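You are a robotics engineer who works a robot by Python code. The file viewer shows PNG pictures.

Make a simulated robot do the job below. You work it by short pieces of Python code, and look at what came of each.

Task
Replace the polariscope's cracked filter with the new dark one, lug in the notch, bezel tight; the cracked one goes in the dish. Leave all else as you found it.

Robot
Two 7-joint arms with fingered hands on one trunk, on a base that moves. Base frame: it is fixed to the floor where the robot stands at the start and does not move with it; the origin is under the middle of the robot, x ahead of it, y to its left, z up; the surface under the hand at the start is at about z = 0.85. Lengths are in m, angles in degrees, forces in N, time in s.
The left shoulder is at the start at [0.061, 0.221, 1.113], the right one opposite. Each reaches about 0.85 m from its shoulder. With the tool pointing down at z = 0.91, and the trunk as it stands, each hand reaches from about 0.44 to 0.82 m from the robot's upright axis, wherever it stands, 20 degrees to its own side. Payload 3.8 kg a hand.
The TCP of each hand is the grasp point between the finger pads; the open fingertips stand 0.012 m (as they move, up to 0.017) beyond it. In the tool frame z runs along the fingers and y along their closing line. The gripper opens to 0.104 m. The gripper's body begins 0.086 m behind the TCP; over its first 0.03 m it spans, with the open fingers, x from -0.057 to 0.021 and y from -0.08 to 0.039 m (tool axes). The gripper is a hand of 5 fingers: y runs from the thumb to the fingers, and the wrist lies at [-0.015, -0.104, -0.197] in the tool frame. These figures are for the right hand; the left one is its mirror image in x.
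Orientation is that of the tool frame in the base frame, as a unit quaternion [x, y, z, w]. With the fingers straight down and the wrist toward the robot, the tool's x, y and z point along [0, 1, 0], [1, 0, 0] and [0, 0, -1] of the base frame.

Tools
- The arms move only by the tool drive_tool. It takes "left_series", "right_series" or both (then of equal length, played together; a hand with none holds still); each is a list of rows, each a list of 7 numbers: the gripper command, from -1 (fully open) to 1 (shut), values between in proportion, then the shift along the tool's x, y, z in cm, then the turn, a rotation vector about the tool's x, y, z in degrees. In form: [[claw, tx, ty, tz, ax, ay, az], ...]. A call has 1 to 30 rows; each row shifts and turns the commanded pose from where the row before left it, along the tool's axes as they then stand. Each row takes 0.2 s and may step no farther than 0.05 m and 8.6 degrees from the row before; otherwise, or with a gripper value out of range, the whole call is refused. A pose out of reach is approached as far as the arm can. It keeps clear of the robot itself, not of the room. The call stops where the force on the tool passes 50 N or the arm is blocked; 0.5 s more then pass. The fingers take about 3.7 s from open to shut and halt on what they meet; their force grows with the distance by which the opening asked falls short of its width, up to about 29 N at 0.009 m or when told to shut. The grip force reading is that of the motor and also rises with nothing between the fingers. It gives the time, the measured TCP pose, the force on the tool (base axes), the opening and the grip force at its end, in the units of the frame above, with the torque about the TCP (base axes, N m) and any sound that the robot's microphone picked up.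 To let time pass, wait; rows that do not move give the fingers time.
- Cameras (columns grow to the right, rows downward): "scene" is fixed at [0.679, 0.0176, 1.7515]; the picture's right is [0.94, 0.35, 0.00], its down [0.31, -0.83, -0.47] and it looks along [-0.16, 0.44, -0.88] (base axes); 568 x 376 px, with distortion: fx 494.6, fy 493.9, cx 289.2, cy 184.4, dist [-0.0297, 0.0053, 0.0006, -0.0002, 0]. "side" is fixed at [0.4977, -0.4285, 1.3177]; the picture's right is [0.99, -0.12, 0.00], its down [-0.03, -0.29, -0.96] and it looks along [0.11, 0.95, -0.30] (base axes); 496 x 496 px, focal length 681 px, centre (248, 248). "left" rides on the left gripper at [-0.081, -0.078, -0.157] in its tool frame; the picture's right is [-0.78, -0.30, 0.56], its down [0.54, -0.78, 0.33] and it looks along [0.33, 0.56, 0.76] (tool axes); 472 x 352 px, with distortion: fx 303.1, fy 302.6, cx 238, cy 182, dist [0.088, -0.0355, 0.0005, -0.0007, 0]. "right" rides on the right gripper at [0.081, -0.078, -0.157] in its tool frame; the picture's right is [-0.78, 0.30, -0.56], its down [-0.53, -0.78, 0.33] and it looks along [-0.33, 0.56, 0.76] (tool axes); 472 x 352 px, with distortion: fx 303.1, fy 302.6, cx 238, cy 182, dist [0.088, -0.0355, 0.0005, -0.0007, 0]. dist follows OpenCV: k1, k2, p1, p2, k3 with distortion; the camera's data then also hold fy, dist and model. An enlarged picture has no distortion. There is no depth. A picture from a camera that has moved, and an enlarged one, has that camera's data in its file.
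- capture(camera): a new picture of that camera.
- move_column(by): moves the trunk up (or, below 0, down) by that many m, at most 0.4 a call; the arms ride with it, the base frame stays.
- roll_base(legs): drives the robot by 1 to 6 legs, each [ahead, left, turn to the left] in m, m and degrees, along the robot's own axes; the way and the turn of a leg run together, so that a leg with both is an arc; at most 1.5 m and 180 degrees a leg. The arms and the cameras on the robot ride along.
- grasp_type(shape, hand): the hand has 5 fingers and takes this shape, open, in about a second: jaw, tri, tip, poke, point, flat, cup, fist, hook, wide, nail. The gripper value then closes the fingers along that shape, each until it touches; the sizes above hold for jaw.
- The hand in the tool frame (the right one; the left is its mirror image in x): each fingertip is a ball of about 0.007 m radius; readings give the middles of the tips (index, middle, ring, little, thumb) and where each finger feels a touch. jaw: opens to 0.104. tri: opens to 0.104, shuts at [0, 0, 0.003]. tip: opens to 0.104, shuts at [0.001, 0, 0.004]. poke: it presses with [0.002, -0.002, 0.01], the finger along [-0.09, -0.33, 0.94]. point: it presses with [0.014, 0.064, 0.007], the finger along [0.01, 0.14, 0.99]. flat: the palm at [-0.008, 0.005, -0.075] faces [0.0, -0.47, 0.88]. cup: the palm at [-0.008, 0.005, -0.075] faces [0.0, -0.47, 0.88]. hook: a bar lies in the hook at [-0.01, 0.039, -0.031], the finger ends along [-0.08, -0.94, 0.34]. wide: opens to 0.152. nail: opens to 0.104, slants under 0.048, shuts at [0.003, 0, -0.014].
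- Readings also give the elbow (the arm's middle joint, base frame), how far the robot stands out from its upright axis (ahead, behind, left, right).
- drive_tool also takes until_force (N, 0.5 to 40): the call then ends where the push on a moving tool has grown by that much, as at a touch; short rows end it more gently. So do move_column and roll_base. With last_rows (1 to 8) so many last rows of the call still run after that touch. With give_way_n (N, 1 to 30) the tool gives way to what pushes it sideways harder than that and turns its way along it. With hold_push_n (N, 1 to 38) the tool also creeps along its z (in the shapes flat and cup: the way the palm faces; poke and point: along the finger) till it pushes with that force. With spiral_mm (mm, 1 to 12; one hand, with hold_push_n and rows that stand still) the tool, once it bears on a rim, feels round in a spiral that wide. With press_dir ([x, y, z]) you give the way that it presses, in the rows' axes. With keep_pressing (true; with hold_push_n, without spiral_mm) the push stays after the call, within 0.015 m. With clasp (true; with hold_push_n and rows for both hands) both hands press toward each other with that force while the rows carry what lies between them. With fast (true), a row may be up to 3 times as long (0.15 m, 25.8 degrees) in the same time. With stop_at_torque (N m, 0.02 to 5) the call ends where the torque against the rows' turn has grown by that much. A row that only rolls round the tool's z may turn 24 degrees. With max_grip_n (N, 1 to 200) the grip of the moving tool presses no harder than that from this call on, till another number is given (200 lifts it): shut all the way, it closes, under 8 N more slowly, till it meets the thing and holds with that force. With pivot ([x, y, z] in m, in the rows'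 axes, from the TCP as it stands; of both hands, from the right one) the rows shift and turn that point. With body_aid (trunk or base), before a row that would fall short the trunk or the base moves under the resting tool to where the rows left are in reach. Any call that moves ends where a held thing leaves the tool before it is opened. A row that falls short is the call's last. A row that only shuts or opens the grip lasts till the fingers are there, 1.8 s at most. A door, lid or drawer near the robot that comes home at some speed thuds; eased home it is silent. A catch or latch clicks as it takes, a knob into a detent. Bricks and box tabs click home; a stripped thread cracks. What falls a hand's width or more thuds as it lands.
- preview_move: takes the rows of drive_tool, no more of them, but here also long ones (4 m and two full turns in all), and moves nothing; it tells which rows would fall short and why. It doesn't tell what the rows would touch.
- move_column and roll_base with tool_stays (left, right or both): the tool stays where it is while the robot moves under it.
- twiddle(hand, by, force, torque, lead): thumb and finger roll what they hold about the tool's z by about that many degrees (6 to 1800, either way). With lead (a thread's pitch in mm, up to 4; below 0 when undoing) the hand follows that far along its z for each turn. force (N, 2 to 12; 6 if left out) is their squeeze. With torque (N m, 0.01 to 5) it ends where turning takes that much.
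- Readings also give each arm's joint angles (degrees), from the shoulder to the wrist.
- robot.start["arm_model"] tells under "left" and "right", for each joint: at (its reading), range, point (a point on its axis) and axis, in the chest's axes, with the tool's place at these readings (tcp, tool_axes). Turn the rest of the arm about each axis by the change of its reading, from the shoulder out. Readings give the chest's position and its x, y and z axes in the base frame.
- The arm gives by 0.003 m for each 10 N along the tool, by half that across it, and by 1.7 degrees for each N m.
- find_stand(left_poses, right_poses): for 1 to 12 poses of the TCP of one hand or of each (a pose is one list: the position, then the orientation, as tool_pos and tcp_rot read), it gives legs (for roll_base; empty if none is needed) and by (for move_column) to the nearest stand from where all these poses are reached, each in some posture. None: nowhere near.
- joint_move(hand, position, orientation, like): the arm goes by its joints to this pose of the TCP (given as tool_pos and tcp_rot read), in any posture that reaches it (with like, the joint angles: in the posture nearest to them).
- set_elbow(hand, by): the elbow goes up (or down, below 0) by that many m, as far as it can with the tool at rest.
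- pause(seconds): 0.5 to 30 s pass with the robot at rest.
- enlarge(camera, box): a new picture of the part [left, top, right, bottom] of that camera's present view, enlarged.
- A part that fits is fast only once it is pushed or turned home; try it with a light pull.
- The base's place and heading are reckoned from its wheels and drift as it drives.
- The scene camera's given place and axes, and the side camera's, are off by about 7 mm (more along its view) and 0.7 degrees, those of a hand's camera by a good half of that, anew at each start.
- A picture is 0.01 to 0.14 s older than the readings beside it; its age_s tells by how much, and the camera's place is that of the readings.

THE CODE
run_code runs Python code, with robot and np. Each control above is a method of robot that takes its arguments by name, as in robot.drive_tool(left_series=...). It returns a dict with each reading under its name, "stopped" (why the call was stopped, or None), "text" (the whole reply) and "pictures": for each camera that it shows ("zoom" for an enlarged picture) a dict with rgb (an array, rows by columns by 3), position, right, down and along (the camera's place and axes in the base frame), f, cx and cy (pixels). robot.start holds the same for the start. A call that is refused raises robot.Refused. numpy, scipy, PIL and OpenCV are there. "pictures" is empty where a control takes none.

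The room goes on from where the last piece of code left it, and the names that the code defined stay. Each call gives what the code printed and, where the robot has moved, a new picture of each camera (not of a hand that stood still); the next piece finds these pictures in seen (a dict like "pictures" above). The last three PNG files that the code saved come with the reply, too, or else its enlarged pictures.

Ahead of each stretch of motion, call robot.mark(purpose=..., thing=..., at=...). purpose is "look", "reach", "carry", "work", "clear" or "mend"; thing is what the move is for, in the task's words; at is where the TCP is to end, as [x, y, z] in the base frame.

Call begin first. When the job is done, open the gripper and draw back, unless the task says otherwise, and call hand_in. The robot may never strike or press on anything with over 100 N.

Request:
begin()

```text
The code runs in /workdir/runs/start0.
time: 0.0
left_tool_pos: [0.4088, 0.4348, 1.1353]
left_tcp_rot: [0.707, 0.707, 0.0, 0.001]
left_contact_force: [-0.6, -0.7, 0.0]
left_moment: [0.02, 0.0, 0.0]
left_finger_gap: 0.1036
left_finger_force: 0.0
left_shape: jaw
left_fingertips: [[-0.0065, 0.0583, 0.0038], [0.0107, 0.0585, 0.0039], [0.0283, 0.0598, -0.0002], [0.0427, 0.0567, -0.0188], [-0.0001, -0.0587, 0.0025]]
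left_joint angles: [35.3, 76.5, 25.4, 111.4, 82.1, -106.8, 15.9]
left_elbow: [0.1093, 0.5081, 1.0718]
right_tool_pos: [0.5724, 0.0273, 1.1346]
right_tcp_rot: [0.707, 0.707, 0.0, 0.0]
right_contact_force: [-0.1, -0.6, 0.4]
right_moment: [0.02, 0.01, -0.01]
right_finger_gap: 0.1033
right_finger_force: 0.1
right_shape: jaw
right_fingertips: [[0.0055, 0.0575, 0.0035], [-0.0114, 0.0591, 0.0032], [-0.0277, 0.0583, 0.0004], [-0.043, 0.0573, -0.0189], [-0.0003, -0.059, 0.0012]]
right_joint angles: [114.8, 12.9, -71.2, 78.9, -114.4, 98.1, -119.4]
right_elbow: [0.3401, -0.2598, 1.1965]
trunk travel left (down, up): [-0.194, 0.262]
robot x, y, heading: [-0.0007, 0.0014, -0.1]
stands out: [0.648, 0.316, 0.574, 0.332]
chest position: [0.0226, 0.0005, 1.1198]
chest axes: [[0.9837, 0.0, -0.1797], [0.0, 1.0, -0.0001], [0.1797, 0.0001, 0.9837]]
at 0 s; pictures: scene, right, left, side
```

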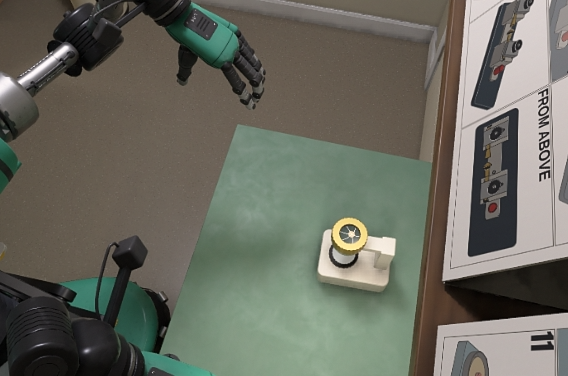

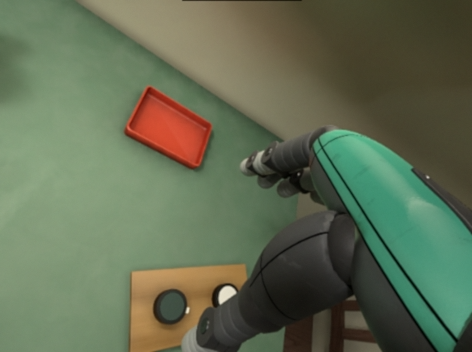

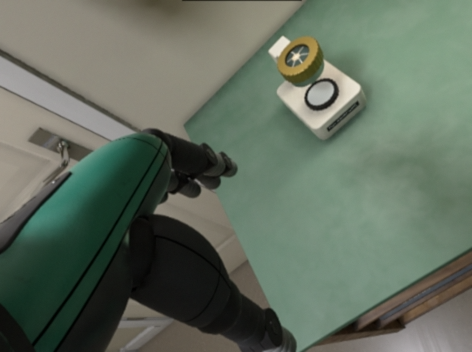

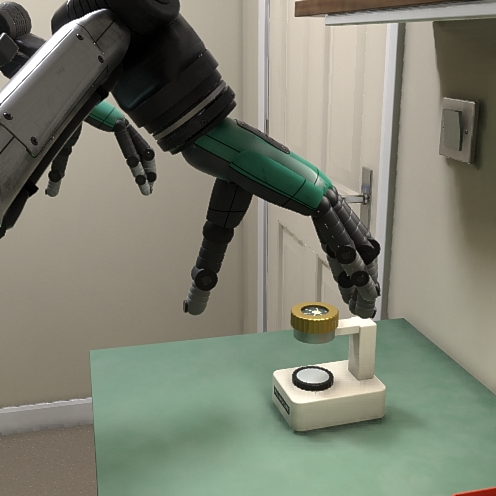

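```python
import numpy as np, cv2
from PIL import Image
print(robot.start.keys())
for k,v in robot.start['pictures'].items():
    print(k,{a:b for a,b in v.items() if a!='rgb'})
print(robot.start['arm_model'])
z1=robot.enlarge(camera='scene',box=[305,205,405,305])
z2=robot.enlarge(camera='side',box=[262,290,402,440])
z3=robot.enlarge(camera='left',box=[260,25,380,145])
for z in (z1,z2,z3):
    print(z['text']); print({a:(b if a!='rgb' else b.shape) for a,b in z['pictures']['zoom'].items()})
```

```text
dict_keys(['stopped', 'text', 'time', 'left_tool_pos', 'left_tcp_rot', 'left_contact_force', 'left_moment', 'left_finger_gap', 'left_finger_force', 'left_shape', 'left_fingertips', 'left_joint angles', 'left_elbow', 'right_tool_pos', 'right_tcp_rot', 'right_contact_force', 'right_moment', 'right_finger_gap', 'right_finger_force', 'right_shape', 'right_fingertips', 'right_joint angles', 'right_elbow', 'trunk travel left (down, up)', 'robot x, y, heading', 'stands out', 'chest position', 'chest axes', 'pictures', 'arm_model'])
scene {'position': array([0.679 , 0.0176, 1.7515]), 'right': array([0.9373, 0.3486, 0.    ]), 'down': array([ 0.3074, -0.8263, -0.4721]), 'along': array([-0.1646,  0.4424, -0.8816]), 'f': 494.6, 'cx': 289.2, 'cy': 184.4, 'fy': 493.9, 'dist': array([-0.0297,  0.0053,  0.0006, -0.0002,  0.    ]), 'model': 'radial', 'age_s': 0.026}
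right {'position': array([0.4934, 0.1072, 1.2921]), 'right': array([ 0.2957, -0.7761,  0.557 ]), 'down': array([-0.7768, -0.5347, -0.3326]), 'along': array([ 0.556 , -0.3343, -0.761 ]), 'f': 303.1, 'cx': 238.0, 'cy': 182.0, 'fy': 302.6, 'dist': array([ 0.088 , -0.0355,  0.0005, -0.0007,  0.    ]), 'model': 'radial', 'age_s': 0.042}
left {'position': array([0.3294, 0.3527, 1.2929]), 'right': array([-0.2974, -0.7769, -0.5549]), 'down': array([-0.7772,  0.5346, -0.3318]), 'along': array([ 0.5544,  0.3327, -0.7629]), 'f': 303.1, 'cx': 238.0, 'cy': 182.0, 'fy': 302.6, 'dist': array([ 0.088 , -0.0355,  0.0005, -0.0007,  0.    ]), 'model': 'radial', 'age_s': 0.037}
side {'position': array([ 0.4977, -0.4285,  1.3177]), 'right': array([ 0.9934, -0.115 ,  0.    ]), 'down': array([-0.0341, -0.2945, -0.9551]), 'along': array([ 0.1098,  0.9487, -0.2964]), 'f': 681.4, 'cx': 248.0, 'cy': 248.0, 'age_s': 0.031}
{'left': {'at': [35.3, 76.48, 25.44, 111.43, 82.08, -106.77, 15.87], 'range': [[-66.0, 170.0], [-23.0, 147.0], [-147.0, 147.0], [2.0, 144.0], [-164.0, 164.0], [-115.0, 115.0], [-172.0, 172.0]], 'point': [[0.0397, 0.1519, 0.0002], [0.0397, 0.221, 0.0002], [0.0515, 0.3061, -0.0165], [0.0938, 0.5079, -0.0299], [0.1461, 0.5082, 0.0658], [0.2379, 0.4498, 0.2604], [0.2784, 0.4498, 0.2232]], 'axis': [[0.0, -1.0, -0.0001], [0.816, -0.0001, 0.5781], [-0.1352, -0.9723, 0.1907], [0.8581, -0.2111, -0.4682], [-0.4118, 0.2619, -0.8728], [-0.1858, -0.9618, -0.2009], [-0.7354, 0.0005, 0.6776]], 'slides': [False, False, False, False, False, False, False], 'tcp': [0.3761, 0.4347, 0.0851], 'tool_axes': [[0.0005, 1.0, -0.0002], [0.9838, -0.0004, 0.1795], [0.1795, -0.0003, -0.9838]]}, 'right': {'at': [114.78, 12.87, -71.22, 78.88, -114.38, 98.06, -119.39], 'range': [[-66.0, 170.0], [-23.0, 147.0], [-147.0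, 147.0], [2.0, 144.0], [-164.0, 164.0], [-115.0, 115.0], [-172.0, 172.0]], 'point': [[0.0397, -0.1522, 0.0002], [0.0397, -0.2212, 0.0002], [0.1172, -0.2408, 0.036], [0.2998, -0.259, 0.1308], [0.3489, -0.1802, 0.188], [0.3993, 0.0122, 0.2889], [0.4397, 0.0122, 0.2517]], 'axis': [[0.0, -1.0, -0.0001], [0.4193, 0.0001, -0.9078], [0.885, -0.2228, 0.4088], [-0.4621, -0.314, 0.8294], [0.226, 0.8626, 0.4526], [-0.5903, 0.4908, -0.6408], [0.7355, 0.0001, -0.6775]], 'slides': [False, False, False, False, False, False, False], 'tcp': [0.5375, 0.0272, 0.1137], 'tool_axes': [[-0.0001, 1.0, 0.0001], [0.9837, 0.0, 0.1797], [0.1797, 0.0001, -0.9837]]}}
3.75 times; it has an f, cx and cy of its own
{'position': array([0.679 , 0.0176, 1.7515]), 'right': array([0.9373, 0.3486, 0.    ]), 'down': array([ 0.3074, -0.8263, -0.4721]), 'along': array([-0.1646,  0.4424, -0.8816]), 'f': 1852.7, 'cx': 36.8, 'cy': -77.3, 'age_s': 0.026, 'rgb': (377, 568, 3)}
3.31 times; it has an f, cx and cy of its own
{'position': array([ 0.4977, -0.4285,  1.3177]), 'right': array([ 0.9934, -0.115 ,  0.    ]), 'down': array([-0.0341, -0.2945, -0.9551]), 'along': array([ 0.1098,  0.9487, -0.2964]), 'f': 2253.1, 'cx': -29.8, 'cy': -138.9, 'age_s': 0.031, 'rgb': (496, 496, 3)}
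2.98 times; it has an f, cx and cy of its own
{'position': array([0.3294, 0.3527, 1.2929]), 'right': array([-0.2974, -0.7769, -0.5549]), 'down': array([-0.7772,  0.5346, -0.3318]), 'along': array([ 0.5544,  0.3327, -0.7629]), 'f': 902.9, 'cx': -4.2, 'cy': 459.3, 'age_s': 0.037, 'rgb': (351, 472, 3)}
at 0 s; pictures: 002_zoom.png, 003_zoom.png, 004_zoom.png
```

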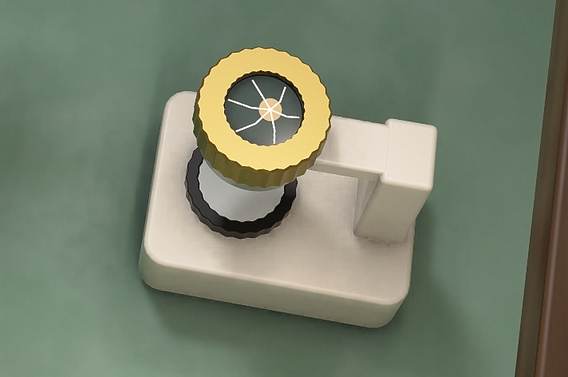

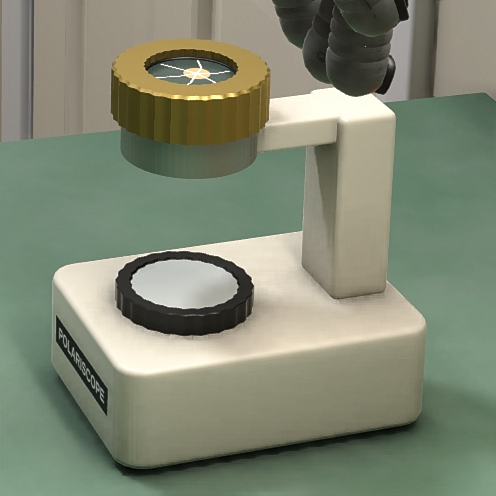

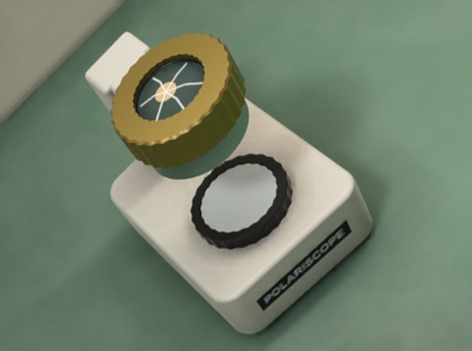

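```python
z4=robot.enlarge(camera='right',box=[120,255,260,352])
z5=robot.enlarge(camera='right',box=[140,280,210,335])
z6=robot.enlarge(camera='right',box=[110,75,230,180])
for z in (z4,z5,z6):
    print(z['text']); print({a:(b if a!='rgb' else b.shape) for a,b in z['pictures']['zoom'].items()})
```

```text
3.42 times; it has an f, cx and cy of its own
{'position': array([0.4934, 0.1072, 1.2921]), 'right': array([ 0.2957, -0.7761,  0.557 ]), 'down': array([-0.7768, -0.5347, -0.3326]), 'along': array([ 0.556 , -0.3343, -0.761 ]), 'f': 1037.8, 'cx': 397.0, 'cy': -232.4, 'age_s': 0.042, 'rgb': (351, 472, 3)}
6.54 times; it has an f, cx and cy of its own
{'position': array([0.4934, 0.1072, 1.2921]), 'right': array([ 0.2957, -0.7761,  0.557 ]), 'down': array([-0.7768, -0.5347, -0.3326]), 'along': array([ 0.556 , -0.3343, -0.761 ]), 'f': 1982.2, 'cx': 640.3, 'cy': -631.0, 'age_s': 0.042, 'rgb': (351, 472, 3)}
3.37 times; it has an f, cx and cy of its own
{'position': array([0.4934, 0.1072, 1.2921]), 'right': array([ 0.2957, -0.7761,  0.557 ]), 'down': array([-0.7768, -0.5347, -0.3326]), 'along': array([ 0.556 , -0.3343, -0.761 ]), 'f': 1021.0, 'cx': 461.7, 'cy': 357.5, 'age_s': 0.042, 'rgb': (351, 472, 3)}
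at 0 s; pictures: 005_zoom.png, 006_zoom.png, 007_zoom.png
```

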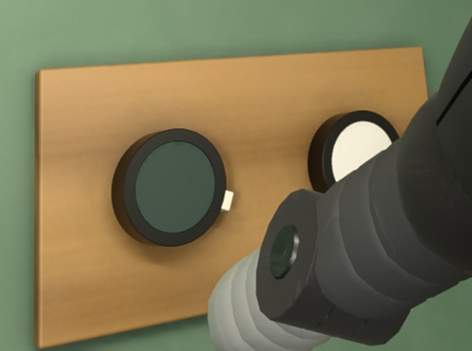

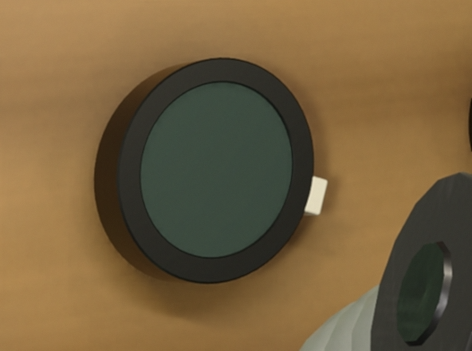

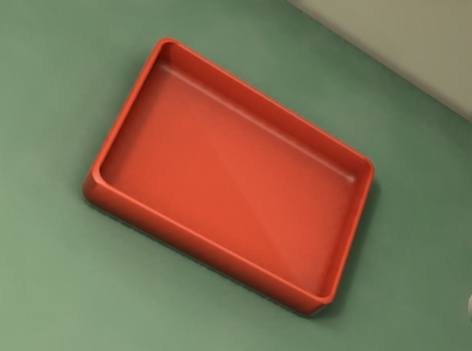

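```python
z7=robot.enlarge(camera='scene',box=[320,210,380,270])
z8=robot.enlarge(camera='side',box=[275,285,357,367])
z9=robot.enlarge(camera='left',box=[268,30,338,90])
for z in (z7,z8,z9):
    print(z['text']); print({a:(b if a!='rgb' else b.shape) for a,b in z['pictures']['zoom'].items()})
```

```text
6.25 times; it has an f, cx and cy of its own
{'position': array([0.679 , 0.0176, 1.7515]), 'right': array([0.9373, 0.3486, 0.    ]), 'down': array([ 0.3074, -0.8263, -0.4721]), 'along': array([-0.1646,  0.4424, -0.8816]), 'f': 3089.5, 'cx': -96.5, 'cy': -160.1, 'age_s': 0.026, 'rgb': (377, 568, 3)}
6.05 times; it has an f, cx and cy of its own
{'position': array([ 0.4977, -0.4285,  1.3177]), 'right': array([ 0.9934, -0.115 ,  0.    ]), 'down': array([-0.0341, -0.2945, -0.9551]), 'along': array([ 0.1098,  0.9487, -0.2964]), 'f': 4121.5, 'cx': -163.3, 'cy': -223.8, 'age_s': 0.031, 'rgb': (496, 496, 3)}
5.99 times; it has an f, cx and cy of its own
{'position': array([0.3294, 0.3527, 1.2929]), 'right': array([-0.2974, -0.7769, -0.5549]), 'down': array([-0.7772,  0.5346, -0.3318]), 'along': array([ 0.5544,  0.3327, -0.7629]), 'f': 1815.7, 'cx': -147.8, 'cy': 894.8, 'age_s': 0.037, 'rgb': (351, 472, 3)}
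at 0 s; pictures: 008_zoom.png, 009_zoom.png, 010_zoom.png
```

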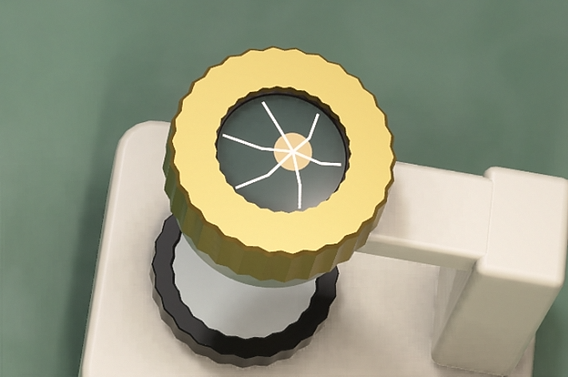

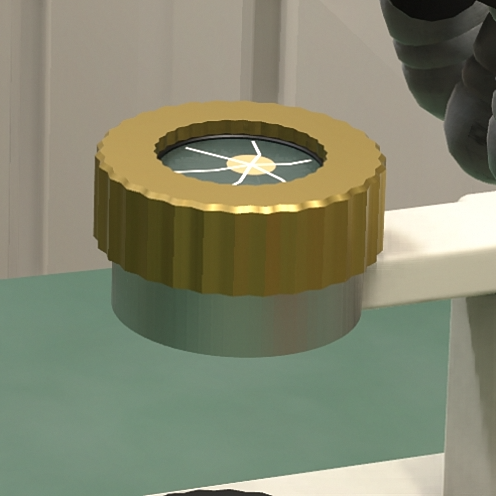

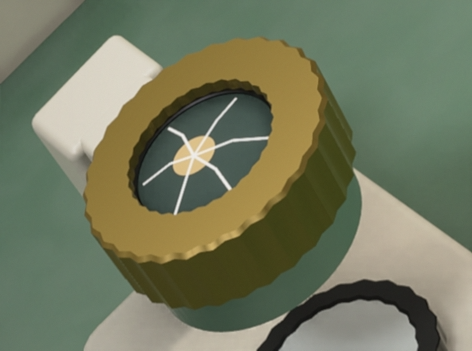

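```python
from scipy.spatial.transform import Rotation as Rot
from scipy.optimize import least_squares
np.set_printoptions(precision=4,suppress=True,linewidth=160)
def Z(z): return z['pictures']['zoom']
def ray(p,u,v):
    fx=p['f']; fy=p.get('fy',fx)
    if 'dist' in p and p['dist'] is not None:
        K=np.array([[fx,0,p['cx']],[0,fy,p['cy']],[0,0,1.]])
        x,y=cv2.undistortPoints(np.array([[[u,v]]],float),K,np.array(p['dist'],float))[0,0]
    else:
        x,y=(u-p['cx'])/fx,(v-p['cy'])/fy
    d=np.array(p['right'])*x+np.array(p['down'])*y+np.array(p['along'])
    return np.array(p['position'],float),d/np.linalg.norm(d)
def proj(p,P):
    P=np.atleast_2d(P)-np.array(p['position'])
    c=np.stack([P@p['right'],P@p['down'],P@p['along']],1)
    x,y=c[:,0]/c[:,2],c[:,1]/c[:,2]
    if 'dist' in p and p['dist'] is not None:
        k1,k2,p1,p2,k3=p['dist']; r2=x*x+y*y; f=1+k1*r2+k2*r2**2+k3*r2**3
        x,y=x*f+2*p1*x*y+p2*(r2+2*x*x),y*f+p1*(r2+2*y*y)+2*p2*x*y
    return np.stack([x*p['f']+p['cx'],y*p.get('fy',p['f'])+p['cy']],1)
def tri(obs):
    A=np.zeros((3,3));b=np.zeros(3);rs=[]
    for p,u,v in obs:
        o,d=ray(p,u,v);M=np.eye(3)-np.outer(d,d);A+=M;b+=M@o;rs.append((o,M))
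    X=np.linalg.solve(A,b)
    return X,[round(float(np.linalg.norm(M@(X-o)))*1000,1) for o,M in rs]
def onz(p,u,v,z):
    o,d=ray(p,u,v);return o+d*(z-o[2])/d[2]
print('crack centre',tri([(Z(z7),293,151.5),(Z(z8),251.5,164),(Z(z9),194,155)]))
for a,b in [(0,1),(0,2),(1,2)]:
    o=[(Z(z7),293,151.5),(Z(z8),251.5,164),(Z(z9),194,155)]
    print(a,b,tri([o[a],o[b]]))
print('bezel top centre',tri([(Z(z7),283,150),(Z(z8),240,156),(Z(z9),204,147)]))
S=robot.start['pictures']
# table corners
print('table corner',tri([(S['scene'],237.5,125),(S['side'],90,351)]))
for z in (0.84,0.85,0.86):
    print(z,'corner',onz(S['scene'],237.5,125,z),onz(S['side'],90,351,z), 'far',onz(S['side'],405,318,z),onz(S['left'],184,124,z))
print('dark',onz(Z(z5),217,170,0.87))
print('white',onz(Z(z4),362,153,0.87))
print('board',[onz(Z(z4),u,v,0.86) for u,v in [(39,70),(422,47),(40,347)]])
print('dish',[onz(Z(z6),u,v,0.87) for u,v in [(165,38),(376,165),(328,306),(90,175)]])
```

```text
crack centre (array([0.6688, 0.3427, 0.9908]), [5.0, 4.0, 3.7])
0 1 (array([0.67  , 0.3469, 0.9893]), [3.8, 3.8])
0 2 (array([0.6652, 0.3428, 0.9937]), [3.4, 3.4])
1 2 (array([0.6708, 0.34  , 0.9894]), [2.4, 2.4])
bezel top centre (array([0.666 , 0.3405, 0.9937]), [5.2, 3.9, 4.1])
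table corner (array([0.3571, 0.5699, 0.8474]), [6.2, 6.2])
0.84 corner [0.3478 0.5762 0.84  ] [0.3615 0.5803 0.84  ] far [0.9036 0.6515 0.84  ] [0.8981 0.6301 0.84  ]
0.85 corner [0.3515 0.57   0.85  ] [0.3643 0.5592 0.85  ] far [0.8951 0.6289 0.85  ] [0.8856 0.624  0.85  ]
0.86 corner [0.3551 0.5639 0.86  ] [0.3672 0.5381 0.86  ] far [0.8866 0.6063 0.86  ] [0.873  0.6179 0.86  ]
dark [ 0.5679 -0.0529  0.87  ]
white [ 0.6138 -0.1296  0.87  ]
board [array([0.5871, 0.0157, 0.86  ]), array([ 0.6761, -0.1493,  0.86  ]), array([ 0.5012, -0.0317,  0.86  ])]
dish [array([0.861 , 0.1374, 0.87  ]), array([0.8773, 0.0118, 0.87  ]), array([0.7808, 0.0009, 0.87  ]), array([0.7675, 0.1277, 0.87  ])]
at 0 s; pictures: none, as the robot has not moved
```

```python
za=robot.enlarge(camera='scene',box=[380,0,568,376])
zb=robot.enlarge(camera='side',box=[248,0,496,248])
zc=robot.enlarge(camera='side',box=[140,90,400,350])
# shelf front edge plane from scene camera
o,d1=ray(S['scene'],451,0);_,d2=ray(S['scene'],411,375)
n=np.cross(d1,d2)
for uv in [(295,2),(295,15),(326,24)]:
    o2,d=ray(S['side'],*uv); t=((o-o2)@n)/(d@n); print(o2+t*d)
```

```text
[0.6827 0.5878 1.3647]
[0.6849 0.5977 1.3474]
[0.7035 0.4766 1.3331]
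at 0 s; pictures: 011_zoom.png, 012_zoom.png, 013_zoom.png
```

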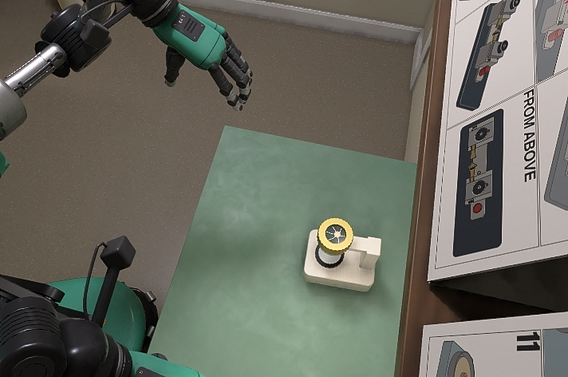

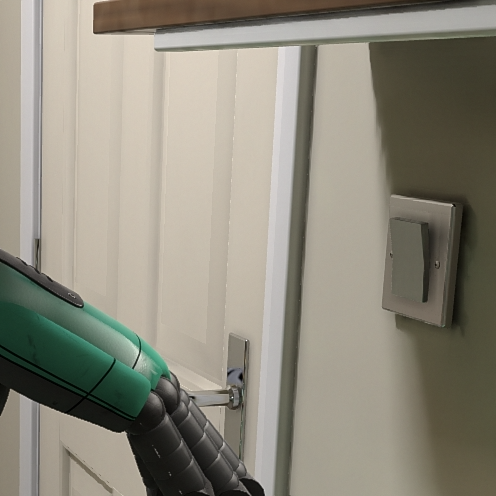

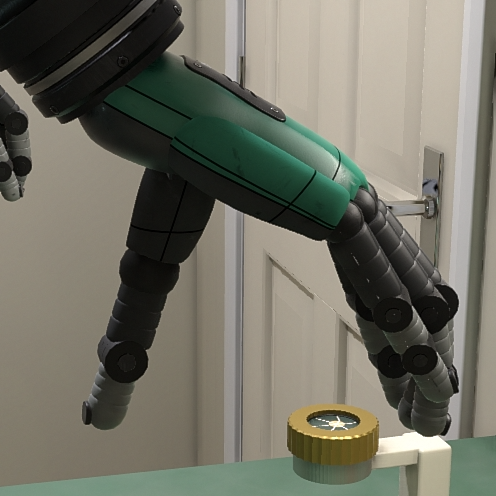

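```python
zs1=robot.enlarge(camera='scene',box=[312,225,402,297])
zs2=robot.enlarge(camera='side',box=[268,345,390,440])
zs3=robot.enlarge(camera='left',box=[268,60,375,145])
for i,z in enumerate((zs1,zs2,zs3)):
    im=Z(z)['rgb']; Image.fromarray(cv2.resize(im,None,fx=2,fy=2,interpolation=cv2.INTER_CUBIC)).save(f'a{i}.png')
```

```text
at 0 s; pictures: a0.png, a1.png, a2.png
```

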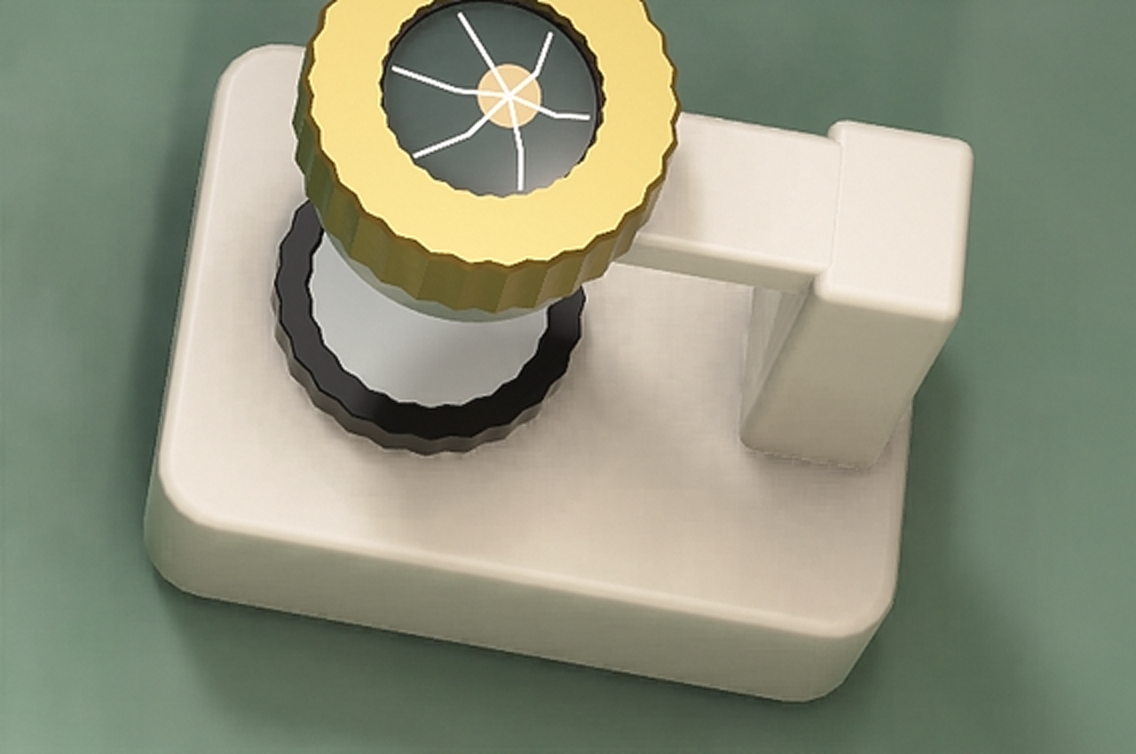

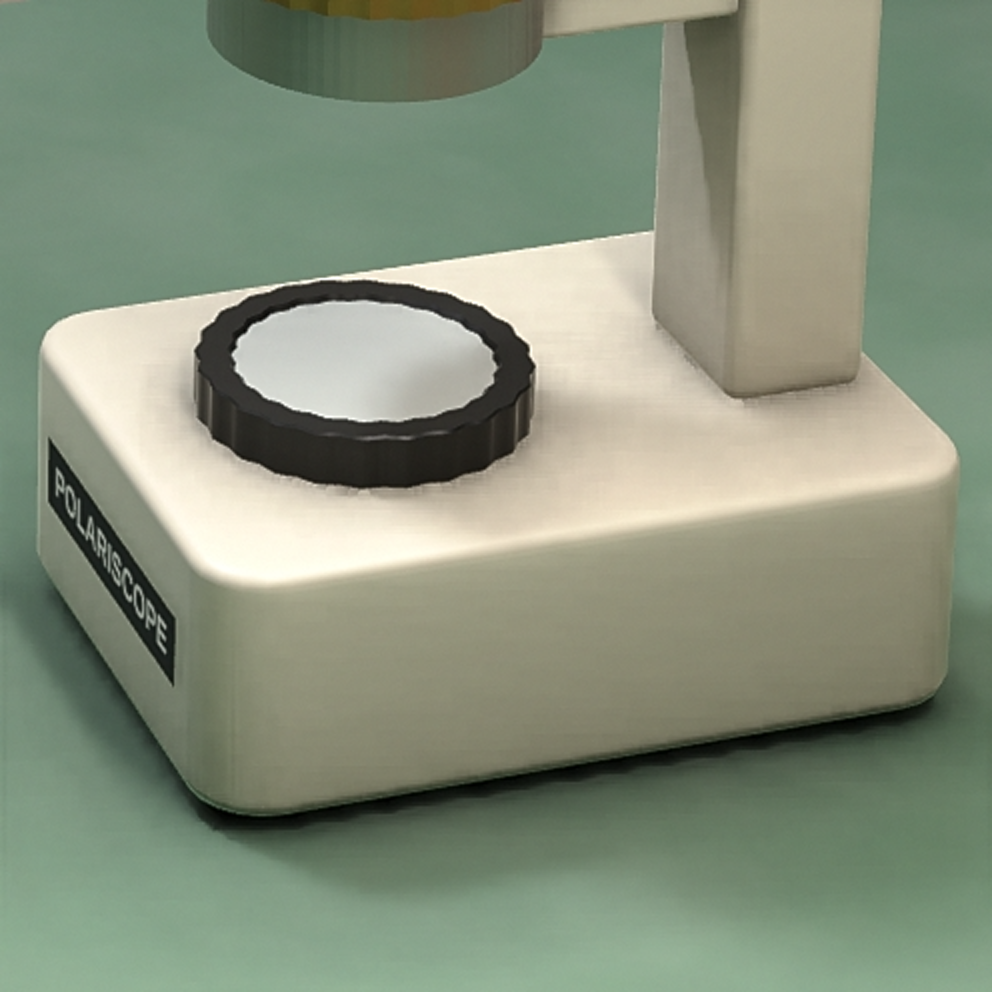

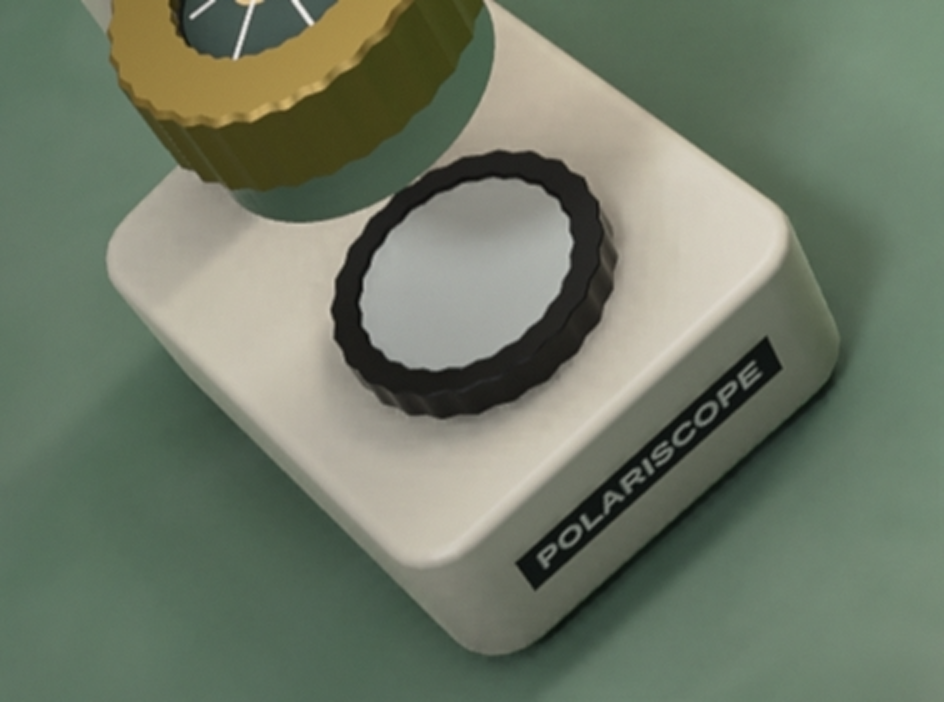

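```python
h=lambda u,v:(u/2-0.25,v/2-0.25)
print('stage centre',tri([(Z(zs1),*h(430,297)),(Z(zs2),*h(366,358)),(Z(zs3),*h(467,272))]))
print('col foot R',tri([(Z(zs1),*h(875,466)),(Z(zs2),*h(860,380))]))
print('col foot L',tri([(Z(zs1),*h(742,447)),(Z(zs2),*h(728,398))]))
print('col top',tri([(Z(z1),432,191),(Z(z2),395,113)]))
print('label',tri([(Z(zs2),*h(175,615)),(Z(zs3),*h(768,337))]),tri([(Z(zs2),*h(49,437)),(Z(zs3),*h(516,564))]))
zt=0.893
print('scene edge near',[onz(Z(zs1),*h(u,v),zt) for u,v in [(215,527),(820,636)]])
print('scene edge left',[onz(Z(zs1),*h(u,v),zt) for u,v in [(162,460),(220,80)]])
print('scene edge right',[onz(Z(zs1),*h(u,v),zt) for u,v in [(895,580),(910,430)]])
print('side near',[onz(Z(zs2),*h(u,v),zt) for u,v in [(300,585),(920,485)]])
print('side far',[onz(Z(zs2),*h(u,v),zt) for u,v in [(85,310),(650,232)]])
print('left edges',[onz(Z(zs3),*h(u,v),zt) for u,v in [(500,2),(775,200),(780,260),(460,553),(390,550),(115,285)]])
AM=robot.start['arm_model']
def fk_chest(side,q,full=False):
    m=AM[side]; R=np.eye(3); t=np.zeros(3); pts=[]
    for i in range(7):
        p=np.array(m['point'][i]); a=np.array(m['axis'][i]); a/=np.linalg.norm(a)
        pts.append(R@p+t)
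        Ri=Rot.from_rotvec(a*np.radians(q[i]-m['at'][i])).as_matrix()
        t=R@(p-Ri@p)+t; R=R@Ri
    P=R@np.array(m['tcp'])+t; T=R@np.array(m['tool_axes']).T
    return (P,T,pts) if full else (P,T)
def chest(r): return np.array(r['chest position']),np.array(r['chest axes']).T
cp,cR=chest(robot.start)
for s in ('left','right'):
    P,T,pts=fk_chest(s,robot.start[s+'_joint angles'],True); print(s,cp+cR@P,[cp+cR@p for p in pts])
R0=np.array([[0,1,0],[1,0,0],[0,0,-1.]]).T
def Rdown(yaw): return Rot.from_euler('z',yaw,degrees=True).as_matrix()@R0
def pose(p,R): return list(map(float,p))+list(map(float,Rot.from_matrix(R).as_quat()))
B=np.array([0.666,0.3405,0.985])
for yl in ([-60,0,30],[-90,-30,30],[-100,-30,45]):
    r=robot.find_stand(left_poses=[pose(B,Rdown(y)) for y in yl],right_poses=[pose(B,Rdown(45)),pose([0.568,-0.053,0.87],Rdown(0)),pose([0.815,0.07,0.865],Rdown(0)),pose([0.71,0.31,0.90],Rdown(70))])
    print(yl,r['text'] if isinstance(r,dict) else r)
```

```text
stage centre (array([0.6656, 0.34  , 0.9046]), [4.6, 4.5, 3.4])
col foot R (array([0.7478, 0.3442, 0.894 ]), [3.9, 3.9])
col foot L (array([0.725 , 0.3393, 0.8948]), [3.6, 3.6])
col top (array([0.7475, 0.343 , 0.9705]), [3.1, 3.1])
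label (array([0.6312, 0.3018, 0.8812]), [3.0, 3.0]) (array([0.6211, 0.3603, 0.8803]), [2.7, 2.7])
scene edge near [array([0.6405, 0.2957, 0.893 ]), array([0.7433, 0.3135, 0.893 ])]
scene edge left [array([0.6281, 0.3039, 0.893 ]), array([0.6149, 0.3748, 0.893 ])]
scene edge right [array([0.7528, 0.3274, 0.893 ]), array([0.7483, 0.3543, 0.893 ])]
side near [array([0.6504, 0.2917, 0.893 ]), array([0.7512, 0.3102, 0.893 ])]
side far [array([0.6324, 0.3822, 0.893 ]), array([0.7317, 0.3991, 0.893 ])]
left edges [array([0.725 , 0.3023, 0.893 ]), array([0.6433, 0.2878, 0.893 ]), array([0.6315, 0.2935, 0.893 ]), array([0.6181, 0.3666, 0.893 ]), array([0.628 , 0.3769, 0.893 ]), array([0.7278, 0.3954, 0.893 ])]
left [0.4078 0.4353 1.1357] [array([0.0617, 0.1524, 1.1128]), array([0.0617, 0.2215, 1.1128]), array([0.0703, 0.3066, 1.0943]), array([0.1095, 0.5084, 1.0736]), array([0.1782, 0.5087, 1.1582]), array([0.3036, 0.4504, 1.3331]), array([0.3367, 0.4504, 1.2892])]
right [0.5718 0.0274 1.1354] [array([ 0.0617, -0.1517,  1.1129]), array([ 0.0617, -0.2207,  1.1129]), array([ 0.1443, -0.2403,  1.1342]), array([ 0.341 , -0.2586,  1.1947]), array([ 0.3995, -0.1799,  1.2422]), array([0.4672, 0.0125, 1.3325]), array([0.5003, 0.0125, 1.2887])]
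[-60, 0, 30] legs: [[0.075, 0.225, 0.0]]
by: -0.1
[-90, -30, 30] legs: [[0.075, 0.225, 0.0]]
by: -0.1
[-100, -30, 45] legs: [[0.075, 0.15, 0.0]]
by: -0.1
at 0 s; pictures: scene, side
```

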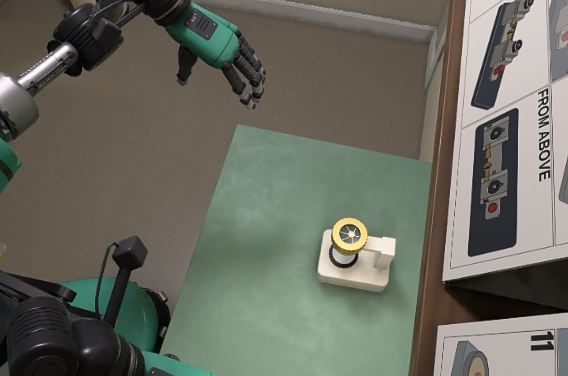

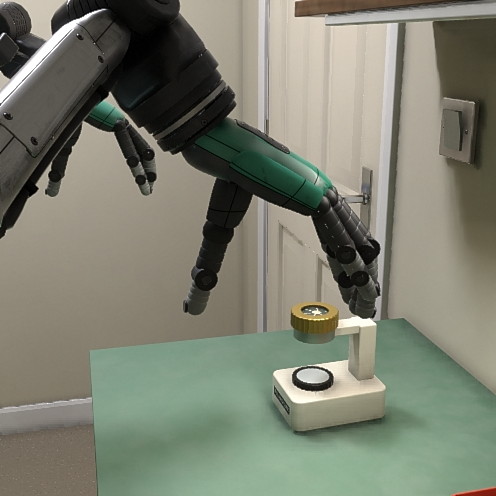

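```python
zt1=robot.enlarge(camera='scene',box=[40,230,250,376])
zt2=robot.enlarge(camera='left',box=[280,230,472,352])
print('edge',onz(S['scene'],237.5,125,0.85),onz(S['scene'],163,350,0.85),onz(S['left'],298,349,0.85),onz(S['left'],470,252,0.85))
for z in (0.05,0.1,0.2,0.3): print(z,onz(S['scene'],169,308,z),onz(S['scene'],157,315,z))
def ik(side,Pb,Rb,cp,cR,q0,w=0.0):
    m=AM[side]; lo,hi=np.array(m['range']).T
    Pc=cR.T@(np.array(Pb)-cp); Rc=cR.T@Rb
    def f(q):
        P,T=fk_chest(side,q)
        return np.r_[(P-Pc)*1000,np.degrees(Rot.from_matrix(T@Rc.T).as_rotvec())*3,0.002*(q-q0)]
    r=least_squares(f,np.clip(q0,lo+3.1,hi-3.1),bounds=(lo+3,hi-3),max_nfev=60)
    e=f(r.x); return r.x,np.linalg.norm(e[:6])
import time;t=time.time()
for dx,dy in [(0.0,0.2),(0.04,0.2),(0.04,0.25)]:
    c=cp+np.array([dx,dy,0])
    for side,P,name in [('left',B,'L bezel'),('right',B,'R bezel'),('right',[0.568,-0.053,0.87],'dark'),('right',[0.815,0.07,0.865],'dish')]:
        ok=[]
        sh=c+cR@np.array(AM[side]['point'][1])
        for y in range(-150,151,15):
            w=np.array(P)+Rdown(y)@np.array([0.015 if side=='left' else -0.015,-0.104,-0.197])
            d=np.linalg.norm(w-sh)
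            if d<0.615: ok.append((y,round(d,2)))
        print(dx,dy,name,ok)
for q4 in (2,10,20,30,40):
    P,T,pts=fk_chest('left',[0,0,0,q4,0,0,0],True); print(q4,np.linalg.norm(pts[5]-pts[1]))
```

```text
edge [0.3515 0.57   0.85  ] [0.4179 0.0824 0.85  ] [0.3626 0.5513 0.85  ] [0.3871 0.3096 0.85  ]
0.05 [0.1415 0.2729 0.05  ] [0.1138 0.2367 0.05  ]
0.1 [0.1573 0.2654 0.1   ] [0.1304 0.2303 0.1   ]
0.2 [0.1889 0.2504 0.2   ] [0.1636 0.2174 0.2   ]
0.3 [0.2205 0.2354 0.3   ] [0.1968 0.2045 0.3   ]
0.0 0.2 L bezel [(-75, np.float64(0.6)), (-60, np.float64(0.57)), (-45, np.float64(0.55)), (-30, np.float64(0.53)), (-15, np.float64(0.51)), (0, np.float64(0.51)), (15, np.float64(0.51)), (30, np.float64(0.53)), (45, np.float64(0.54)), (60, np.float64(0.57)), (75, np.float64(0.59))]
0.0 0.2 R bezel [(0, np.float64(0.61)), (15, np.float64(0.6)), (30, np.float64(0.6)), (45, np.float64(0.61))]
0.0 0.2 dark [(-150, np.float64(0.59)), (-135, np.float64(0.57)), (-120, np.float64(0.55)), (-105, np.float64(0.53)), (-90, np.float64(0.5)), (-75, np.float64(0.47)), (-60, np.float64(0.45)), (-45, np.float64(0.43)), (-30, np.float64(0.41)), (-15, np.float64(0.41)), (0, np.float64(0.41)), (15, np.float64(0.42)), (30, np.float64(0.44)), (45, np.float64(0.46)), (60, np.float64(0.49)), (75, np.float64(0.51)), (90, np.float64(0.54)), (105, np.float64(0.56)), (120, np.float64(0.58)), (135, np.float64(0.6)), (150, np.float64(0.61))]
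0.0 0.2 dish []
0.04 0.2 L bezel [(-105, np.float64(0.61)), (-90, np.float64(0.58)), (-75, np.float64(0.56)), (-60, np.float64(0.53)), (-45, np.float64(0.51)), (-30, np.float64(0.49)), (-15, np.float64(0.47)), (0, np.float64(0.47)), (15, np.float64(0.47)), (30, np.float64(0.49)), (45, np.float64(0.51)), (60, np.float64(0.53)), (75, np.float64(0.56)), (90, np.float64(0.58)), (105, np.float64(0.61))]
0.04 0.2 R bezel [(-15, np.float64(0.6)), (0, np.float64(0.58)), (15, np.float64(0.57)), (30, np.float64(0.57)), (45, np.float64(0.58)), (60, np.float64(0.59)), (75, np.float64(0.61))]
0.04 0.2 dark [(-150, np.float64(0.55)), (-135, np.float64(0.53)), (-120, np.float64(0.51)), (-105, np.float64(0.49)), (-90, np.float64(0.46)), (-75, np.float64(0.43)), (-60, np.float64(0.41)), (-45, np.float64(0.39)), (-30, np.float64(0.37)), (-15, np.float64(0.37)), (0, np.float64(0.37)), (15, np.float64(0.38)), (30, np.float64(0.4)), (45, np.float64(0.42)), (60, np.float64(0.45)), (75, np.float64(0.48)), (90, np.float64(0.5)), (105, np.float64(0.53)), (120, np.float64(0.55)), (135, np.float64(0.56)), (150, np.float64(0.57))]
0.04 0.2 dish []
0.04 0.25 L bezel [(-105, np.float64(0.61)), (-90, np.float64(0.58)), (-75, np.float64(0.56)), (-60, np.float64(0.53)), (-45, np.float64(0.51)), (-30, np.float64(0.49)), (-15, np.float64(0.48)), (0, np.float64(0.48)), (15, np.float64(0.49)), (30, np.float64(0.5)), (45, np.float64(0.52)), (60, np.float64(0.55)), (75, np.float64(0.57)), (90, np.float64(0.6))]
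0.04 0.25 R bezel [(-45, np.float64(0.61)), (-30, np.float64(0.59)), (-15, np.float64(0.57)), (0, np.float64(0.55)), (15, np.float64(0.54)), (30, np.float64(0.55)), (45, np.float64(0.55)), (60, np.float64(0.57)), (75, np.float64(0.59))]
0.04 0.25 dark [(-150, np.float64(0.55)), (-135, np.float64(0.53)), (-120, np.float64(0.51)), (-105, np.float64(0.48)), (-90, np.float64(0.45)), (-75, np.float64(0.43)), (-60, np.float64(0.4)), (-45, np.float64(0.39)), (-30, np.float64(0.37)), (-15, np.float64(0.37)), (0, np.float64(0.38)), (15, np.float64(0.39)), (30, np.float64(0.41)), (45, np.float64(0.44)), (60, np.float64(0.47)), (75, np.float64(0.49)), (90, np.float64(0.52)), (105, np.float64(0.54)), (120, np.float64(0.56)), (135, np.float64(0.57)), (150, np.float64(0.58))]
0.04 0.25 dish [(-15, np.float64(0.61)), (0, np.float64(0.61))]
2 0.6208832635525452
10 0.6227459304413698
20 0.6208221936362079
30 0.6141894310628524
40 0.602898642392906
at 0 s; pictures: 021_zoom.png, 022_zoom.png
```

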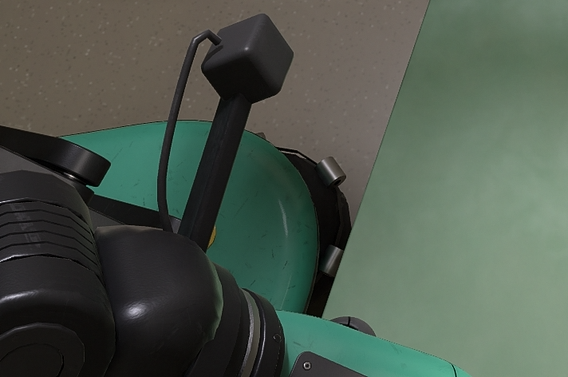

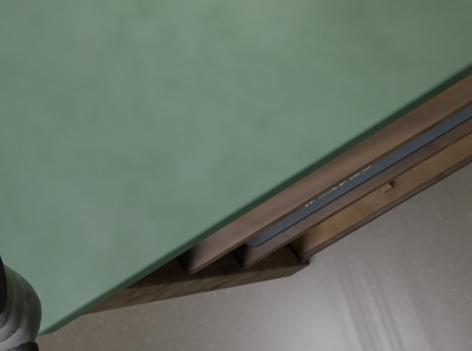

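```python
from scipy.spatial.transform import Slerp
last=robot.start
def cur(side,r=None):
    r=r or last
    return np.array(r[side+'_tool_pos'],float),Rot.from_quat(r[side+'_tcp_rot']).as_matrix()
def Rpose(yaw,pitch=0,roll=0):
    # pitch>0: fingers swing forward (wrist goes down)
    return Rdown(yaw)@Rot.from_euler('x',-pitch,degrees=True).as_matrix()@Rot.from_euler('y',roll,degrees=True).as_matrix()
def rows_from(p,R,seq):
    rows=[]
    for g,p2,R2 in seq:
        t=R.T@(np.array(p2)-p)*100; a=np.degrees(Rot.from_matrix(R.T@R2).as_rotvec())
        rows.append([float(g)]+[float(x) for x in t]+[float(x) for x in a]); p,R=np.array(p2,float),R2
    return rows
def prev_at(side,poses,stand):
    Rz=Rot.from_euler('z',stand[2],degrees=True).as_matrix(); o=np.array([stand[0],stand[1],0])
    seq=[(-1,Rz.T@(np.array(p)-o),Rz.T@R) for p,R in poses]
    r=robot.preview_move(**{side+'_series':rows_from(*cur(side),seq)})
    return r['text']
st=(0.057,0.22,7)
print(Rpose(0,20))
up=np.array([0,0,1.])
print(prev_at('left',[(B+0.06*up,Rdown(-45)),(B,Rdown(-45))]+[(B,Rdown(y)) for y in (-60,-75,-90,-60,-30,0,15,30,45,60,75,90)],st))
print(prev_at('right',[(B+0.06*up,Rdown(30)),(B,Rdown(30))]+[(B,Rdown(y)) for y in (45,60,75,90,105,60,30,0,-15,-30,-45,-60)],st))
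D=np.array([0.568,-0.053,0.87])
print(prev_at('right',[(D+0.06*up,Rdown(0)),(D,Rdown(0))]+[(D,Rdown(y)) for y in (30,60,90,105,120,135,60,0,-30,-60,-75,-90,-105,-120)],st))
print(prev_at('right',[([0.82,0.07,0.95],Rdown(10)),([0.82,0.07,0.865],Rdown(10))],st))
for yaw in (70,80,90):
    R=Rpose(yaw,12); p=np.array([0.724,0.32,0.90])-R@np.array([-0.01,0.105,-0.02])
    print(yaw,p,prev_at('right',[(p+[0,-0.06,0.05],R),(p,R)],st))
```

```text
[[ 0.      0.9397  0.342 ]
 [ 1.      0.      0.    ]
 [ 0.      0.342  -0.9397]]
left hand would fall short: row 8, 9, 10, 11, 12, 13, 14 (row 8: the arm would meet the other arm; short by 0.0 m and 6.0 degrees; the last pose is in reach with the trunk moved by 0.05 m; with body_aid the robot looks for a place from which the rows are in reach)
left fingertips at the last pose, as now bent (base frame): [[0.631, 0.102, 0.982], [0.614, 0.105, 0.981], [0.597, 0.108, 0.985], [0.582, 0.107, 1.004], [0.61, -0.013, 0.983]]
right hand would fall short: row 4, 5, 6, 7, 8 (row 4: joint 7 at its end (1 is at the shoulder); short by 0.0 m and 5.0 degrees; another posture of the arm reaches the last pose; with body_aid the robot looks for a place from which the rows are in reach)
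right fingertips at the last pose, as now bent (base frame): [[0.646, -0.006, 0.983], [0.631, -0.013, 0.982], [0.615, -0.02, 0.986], [0.601, -0.024, 1.005], [0.595, 0.1, 0.984]]
right hand would fall short: row 4, 5, 6, 7, 8, 9, 10 (row 4: joint 7 at its end (1 is at the shoulder); short by 0.0 m and 30.0 degrees; another posture of the arm reaches the last pose; with body_aid the robot looks for a place from which the rows are in reach)
right fingertips at the last pose, as now bent (base frame): [[0.443, -0.383, 0.868], [0.429, -0.374, 0.867], [0.415, -0.363, 0.871], [0.404, -0.353, 0.89], [0.508, -0.286, 0.869]]
every row is in reach
right fingertips at the last pose, as now bent (base frame): [[0.796, -0.233, 0.863], [0.798, -0.25, 0.862], [0.798, -0.267, 0.866], [0.797, -0.282, 0.885], [0.679, -0.245, 0.864]]
70 [0.6809 0.2308 0.8586] right hand would fall short: row 1, 2 (row 1: joint 7 at its end (1 is at the shoulder); short by 0.085 m and 20.0 degrees; another posture of the arm reaches the last pose; with body_aid the robot looks for a place from which the rows are in reach)
right fingertips at the last pose, as now bent (base frame): [[0.64, -0.011, 0.868], [0.656, -0.018, 0.868], [0.671, -0.027, 0.872], [0.682, -0.039, 0.89], [0.594, -0.116, 0.845]]
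80 [0.697  0.2247 0.8586] right hand would fall short: row 1, 2 (row 1: joint 7 at its end (1 is at the shoulder); short by 0.114 m and 30.0 degrees; another posture of the arm reaches the last pose; with body_aid the robot looks for a place from which the rows are in reach)
right fingertips at the last pose, as now bent (base frame): [[0.646, -0.017, 0.868], [0.663, -0.021, 0.868], [0.679, -0.026, 0.871], [0.691, -0.036, 0.89], [0.618, -0.128, 0.845]]
90 [0.714  0.2215 0.8586] right hand would fall short: row 1, 2 (row 1: joint 7 at its end (1 is at the shoulder); short by 0.138 m and 39.0 degrees; another posture of the arm reaches the last pose; with body_aid the robot looks for a place from which the rows are in reach)
right fingertips at the last pose, as now bent (base frame): [[0.652, -0.021, 0.868], [0.669, -0.022, 0.868], [0.686, -0.025, 0.871], [0.7, -0.032, 0.89], [0.644, -0.135, 0.845]]
at 0 s; pictures: scene, side
```

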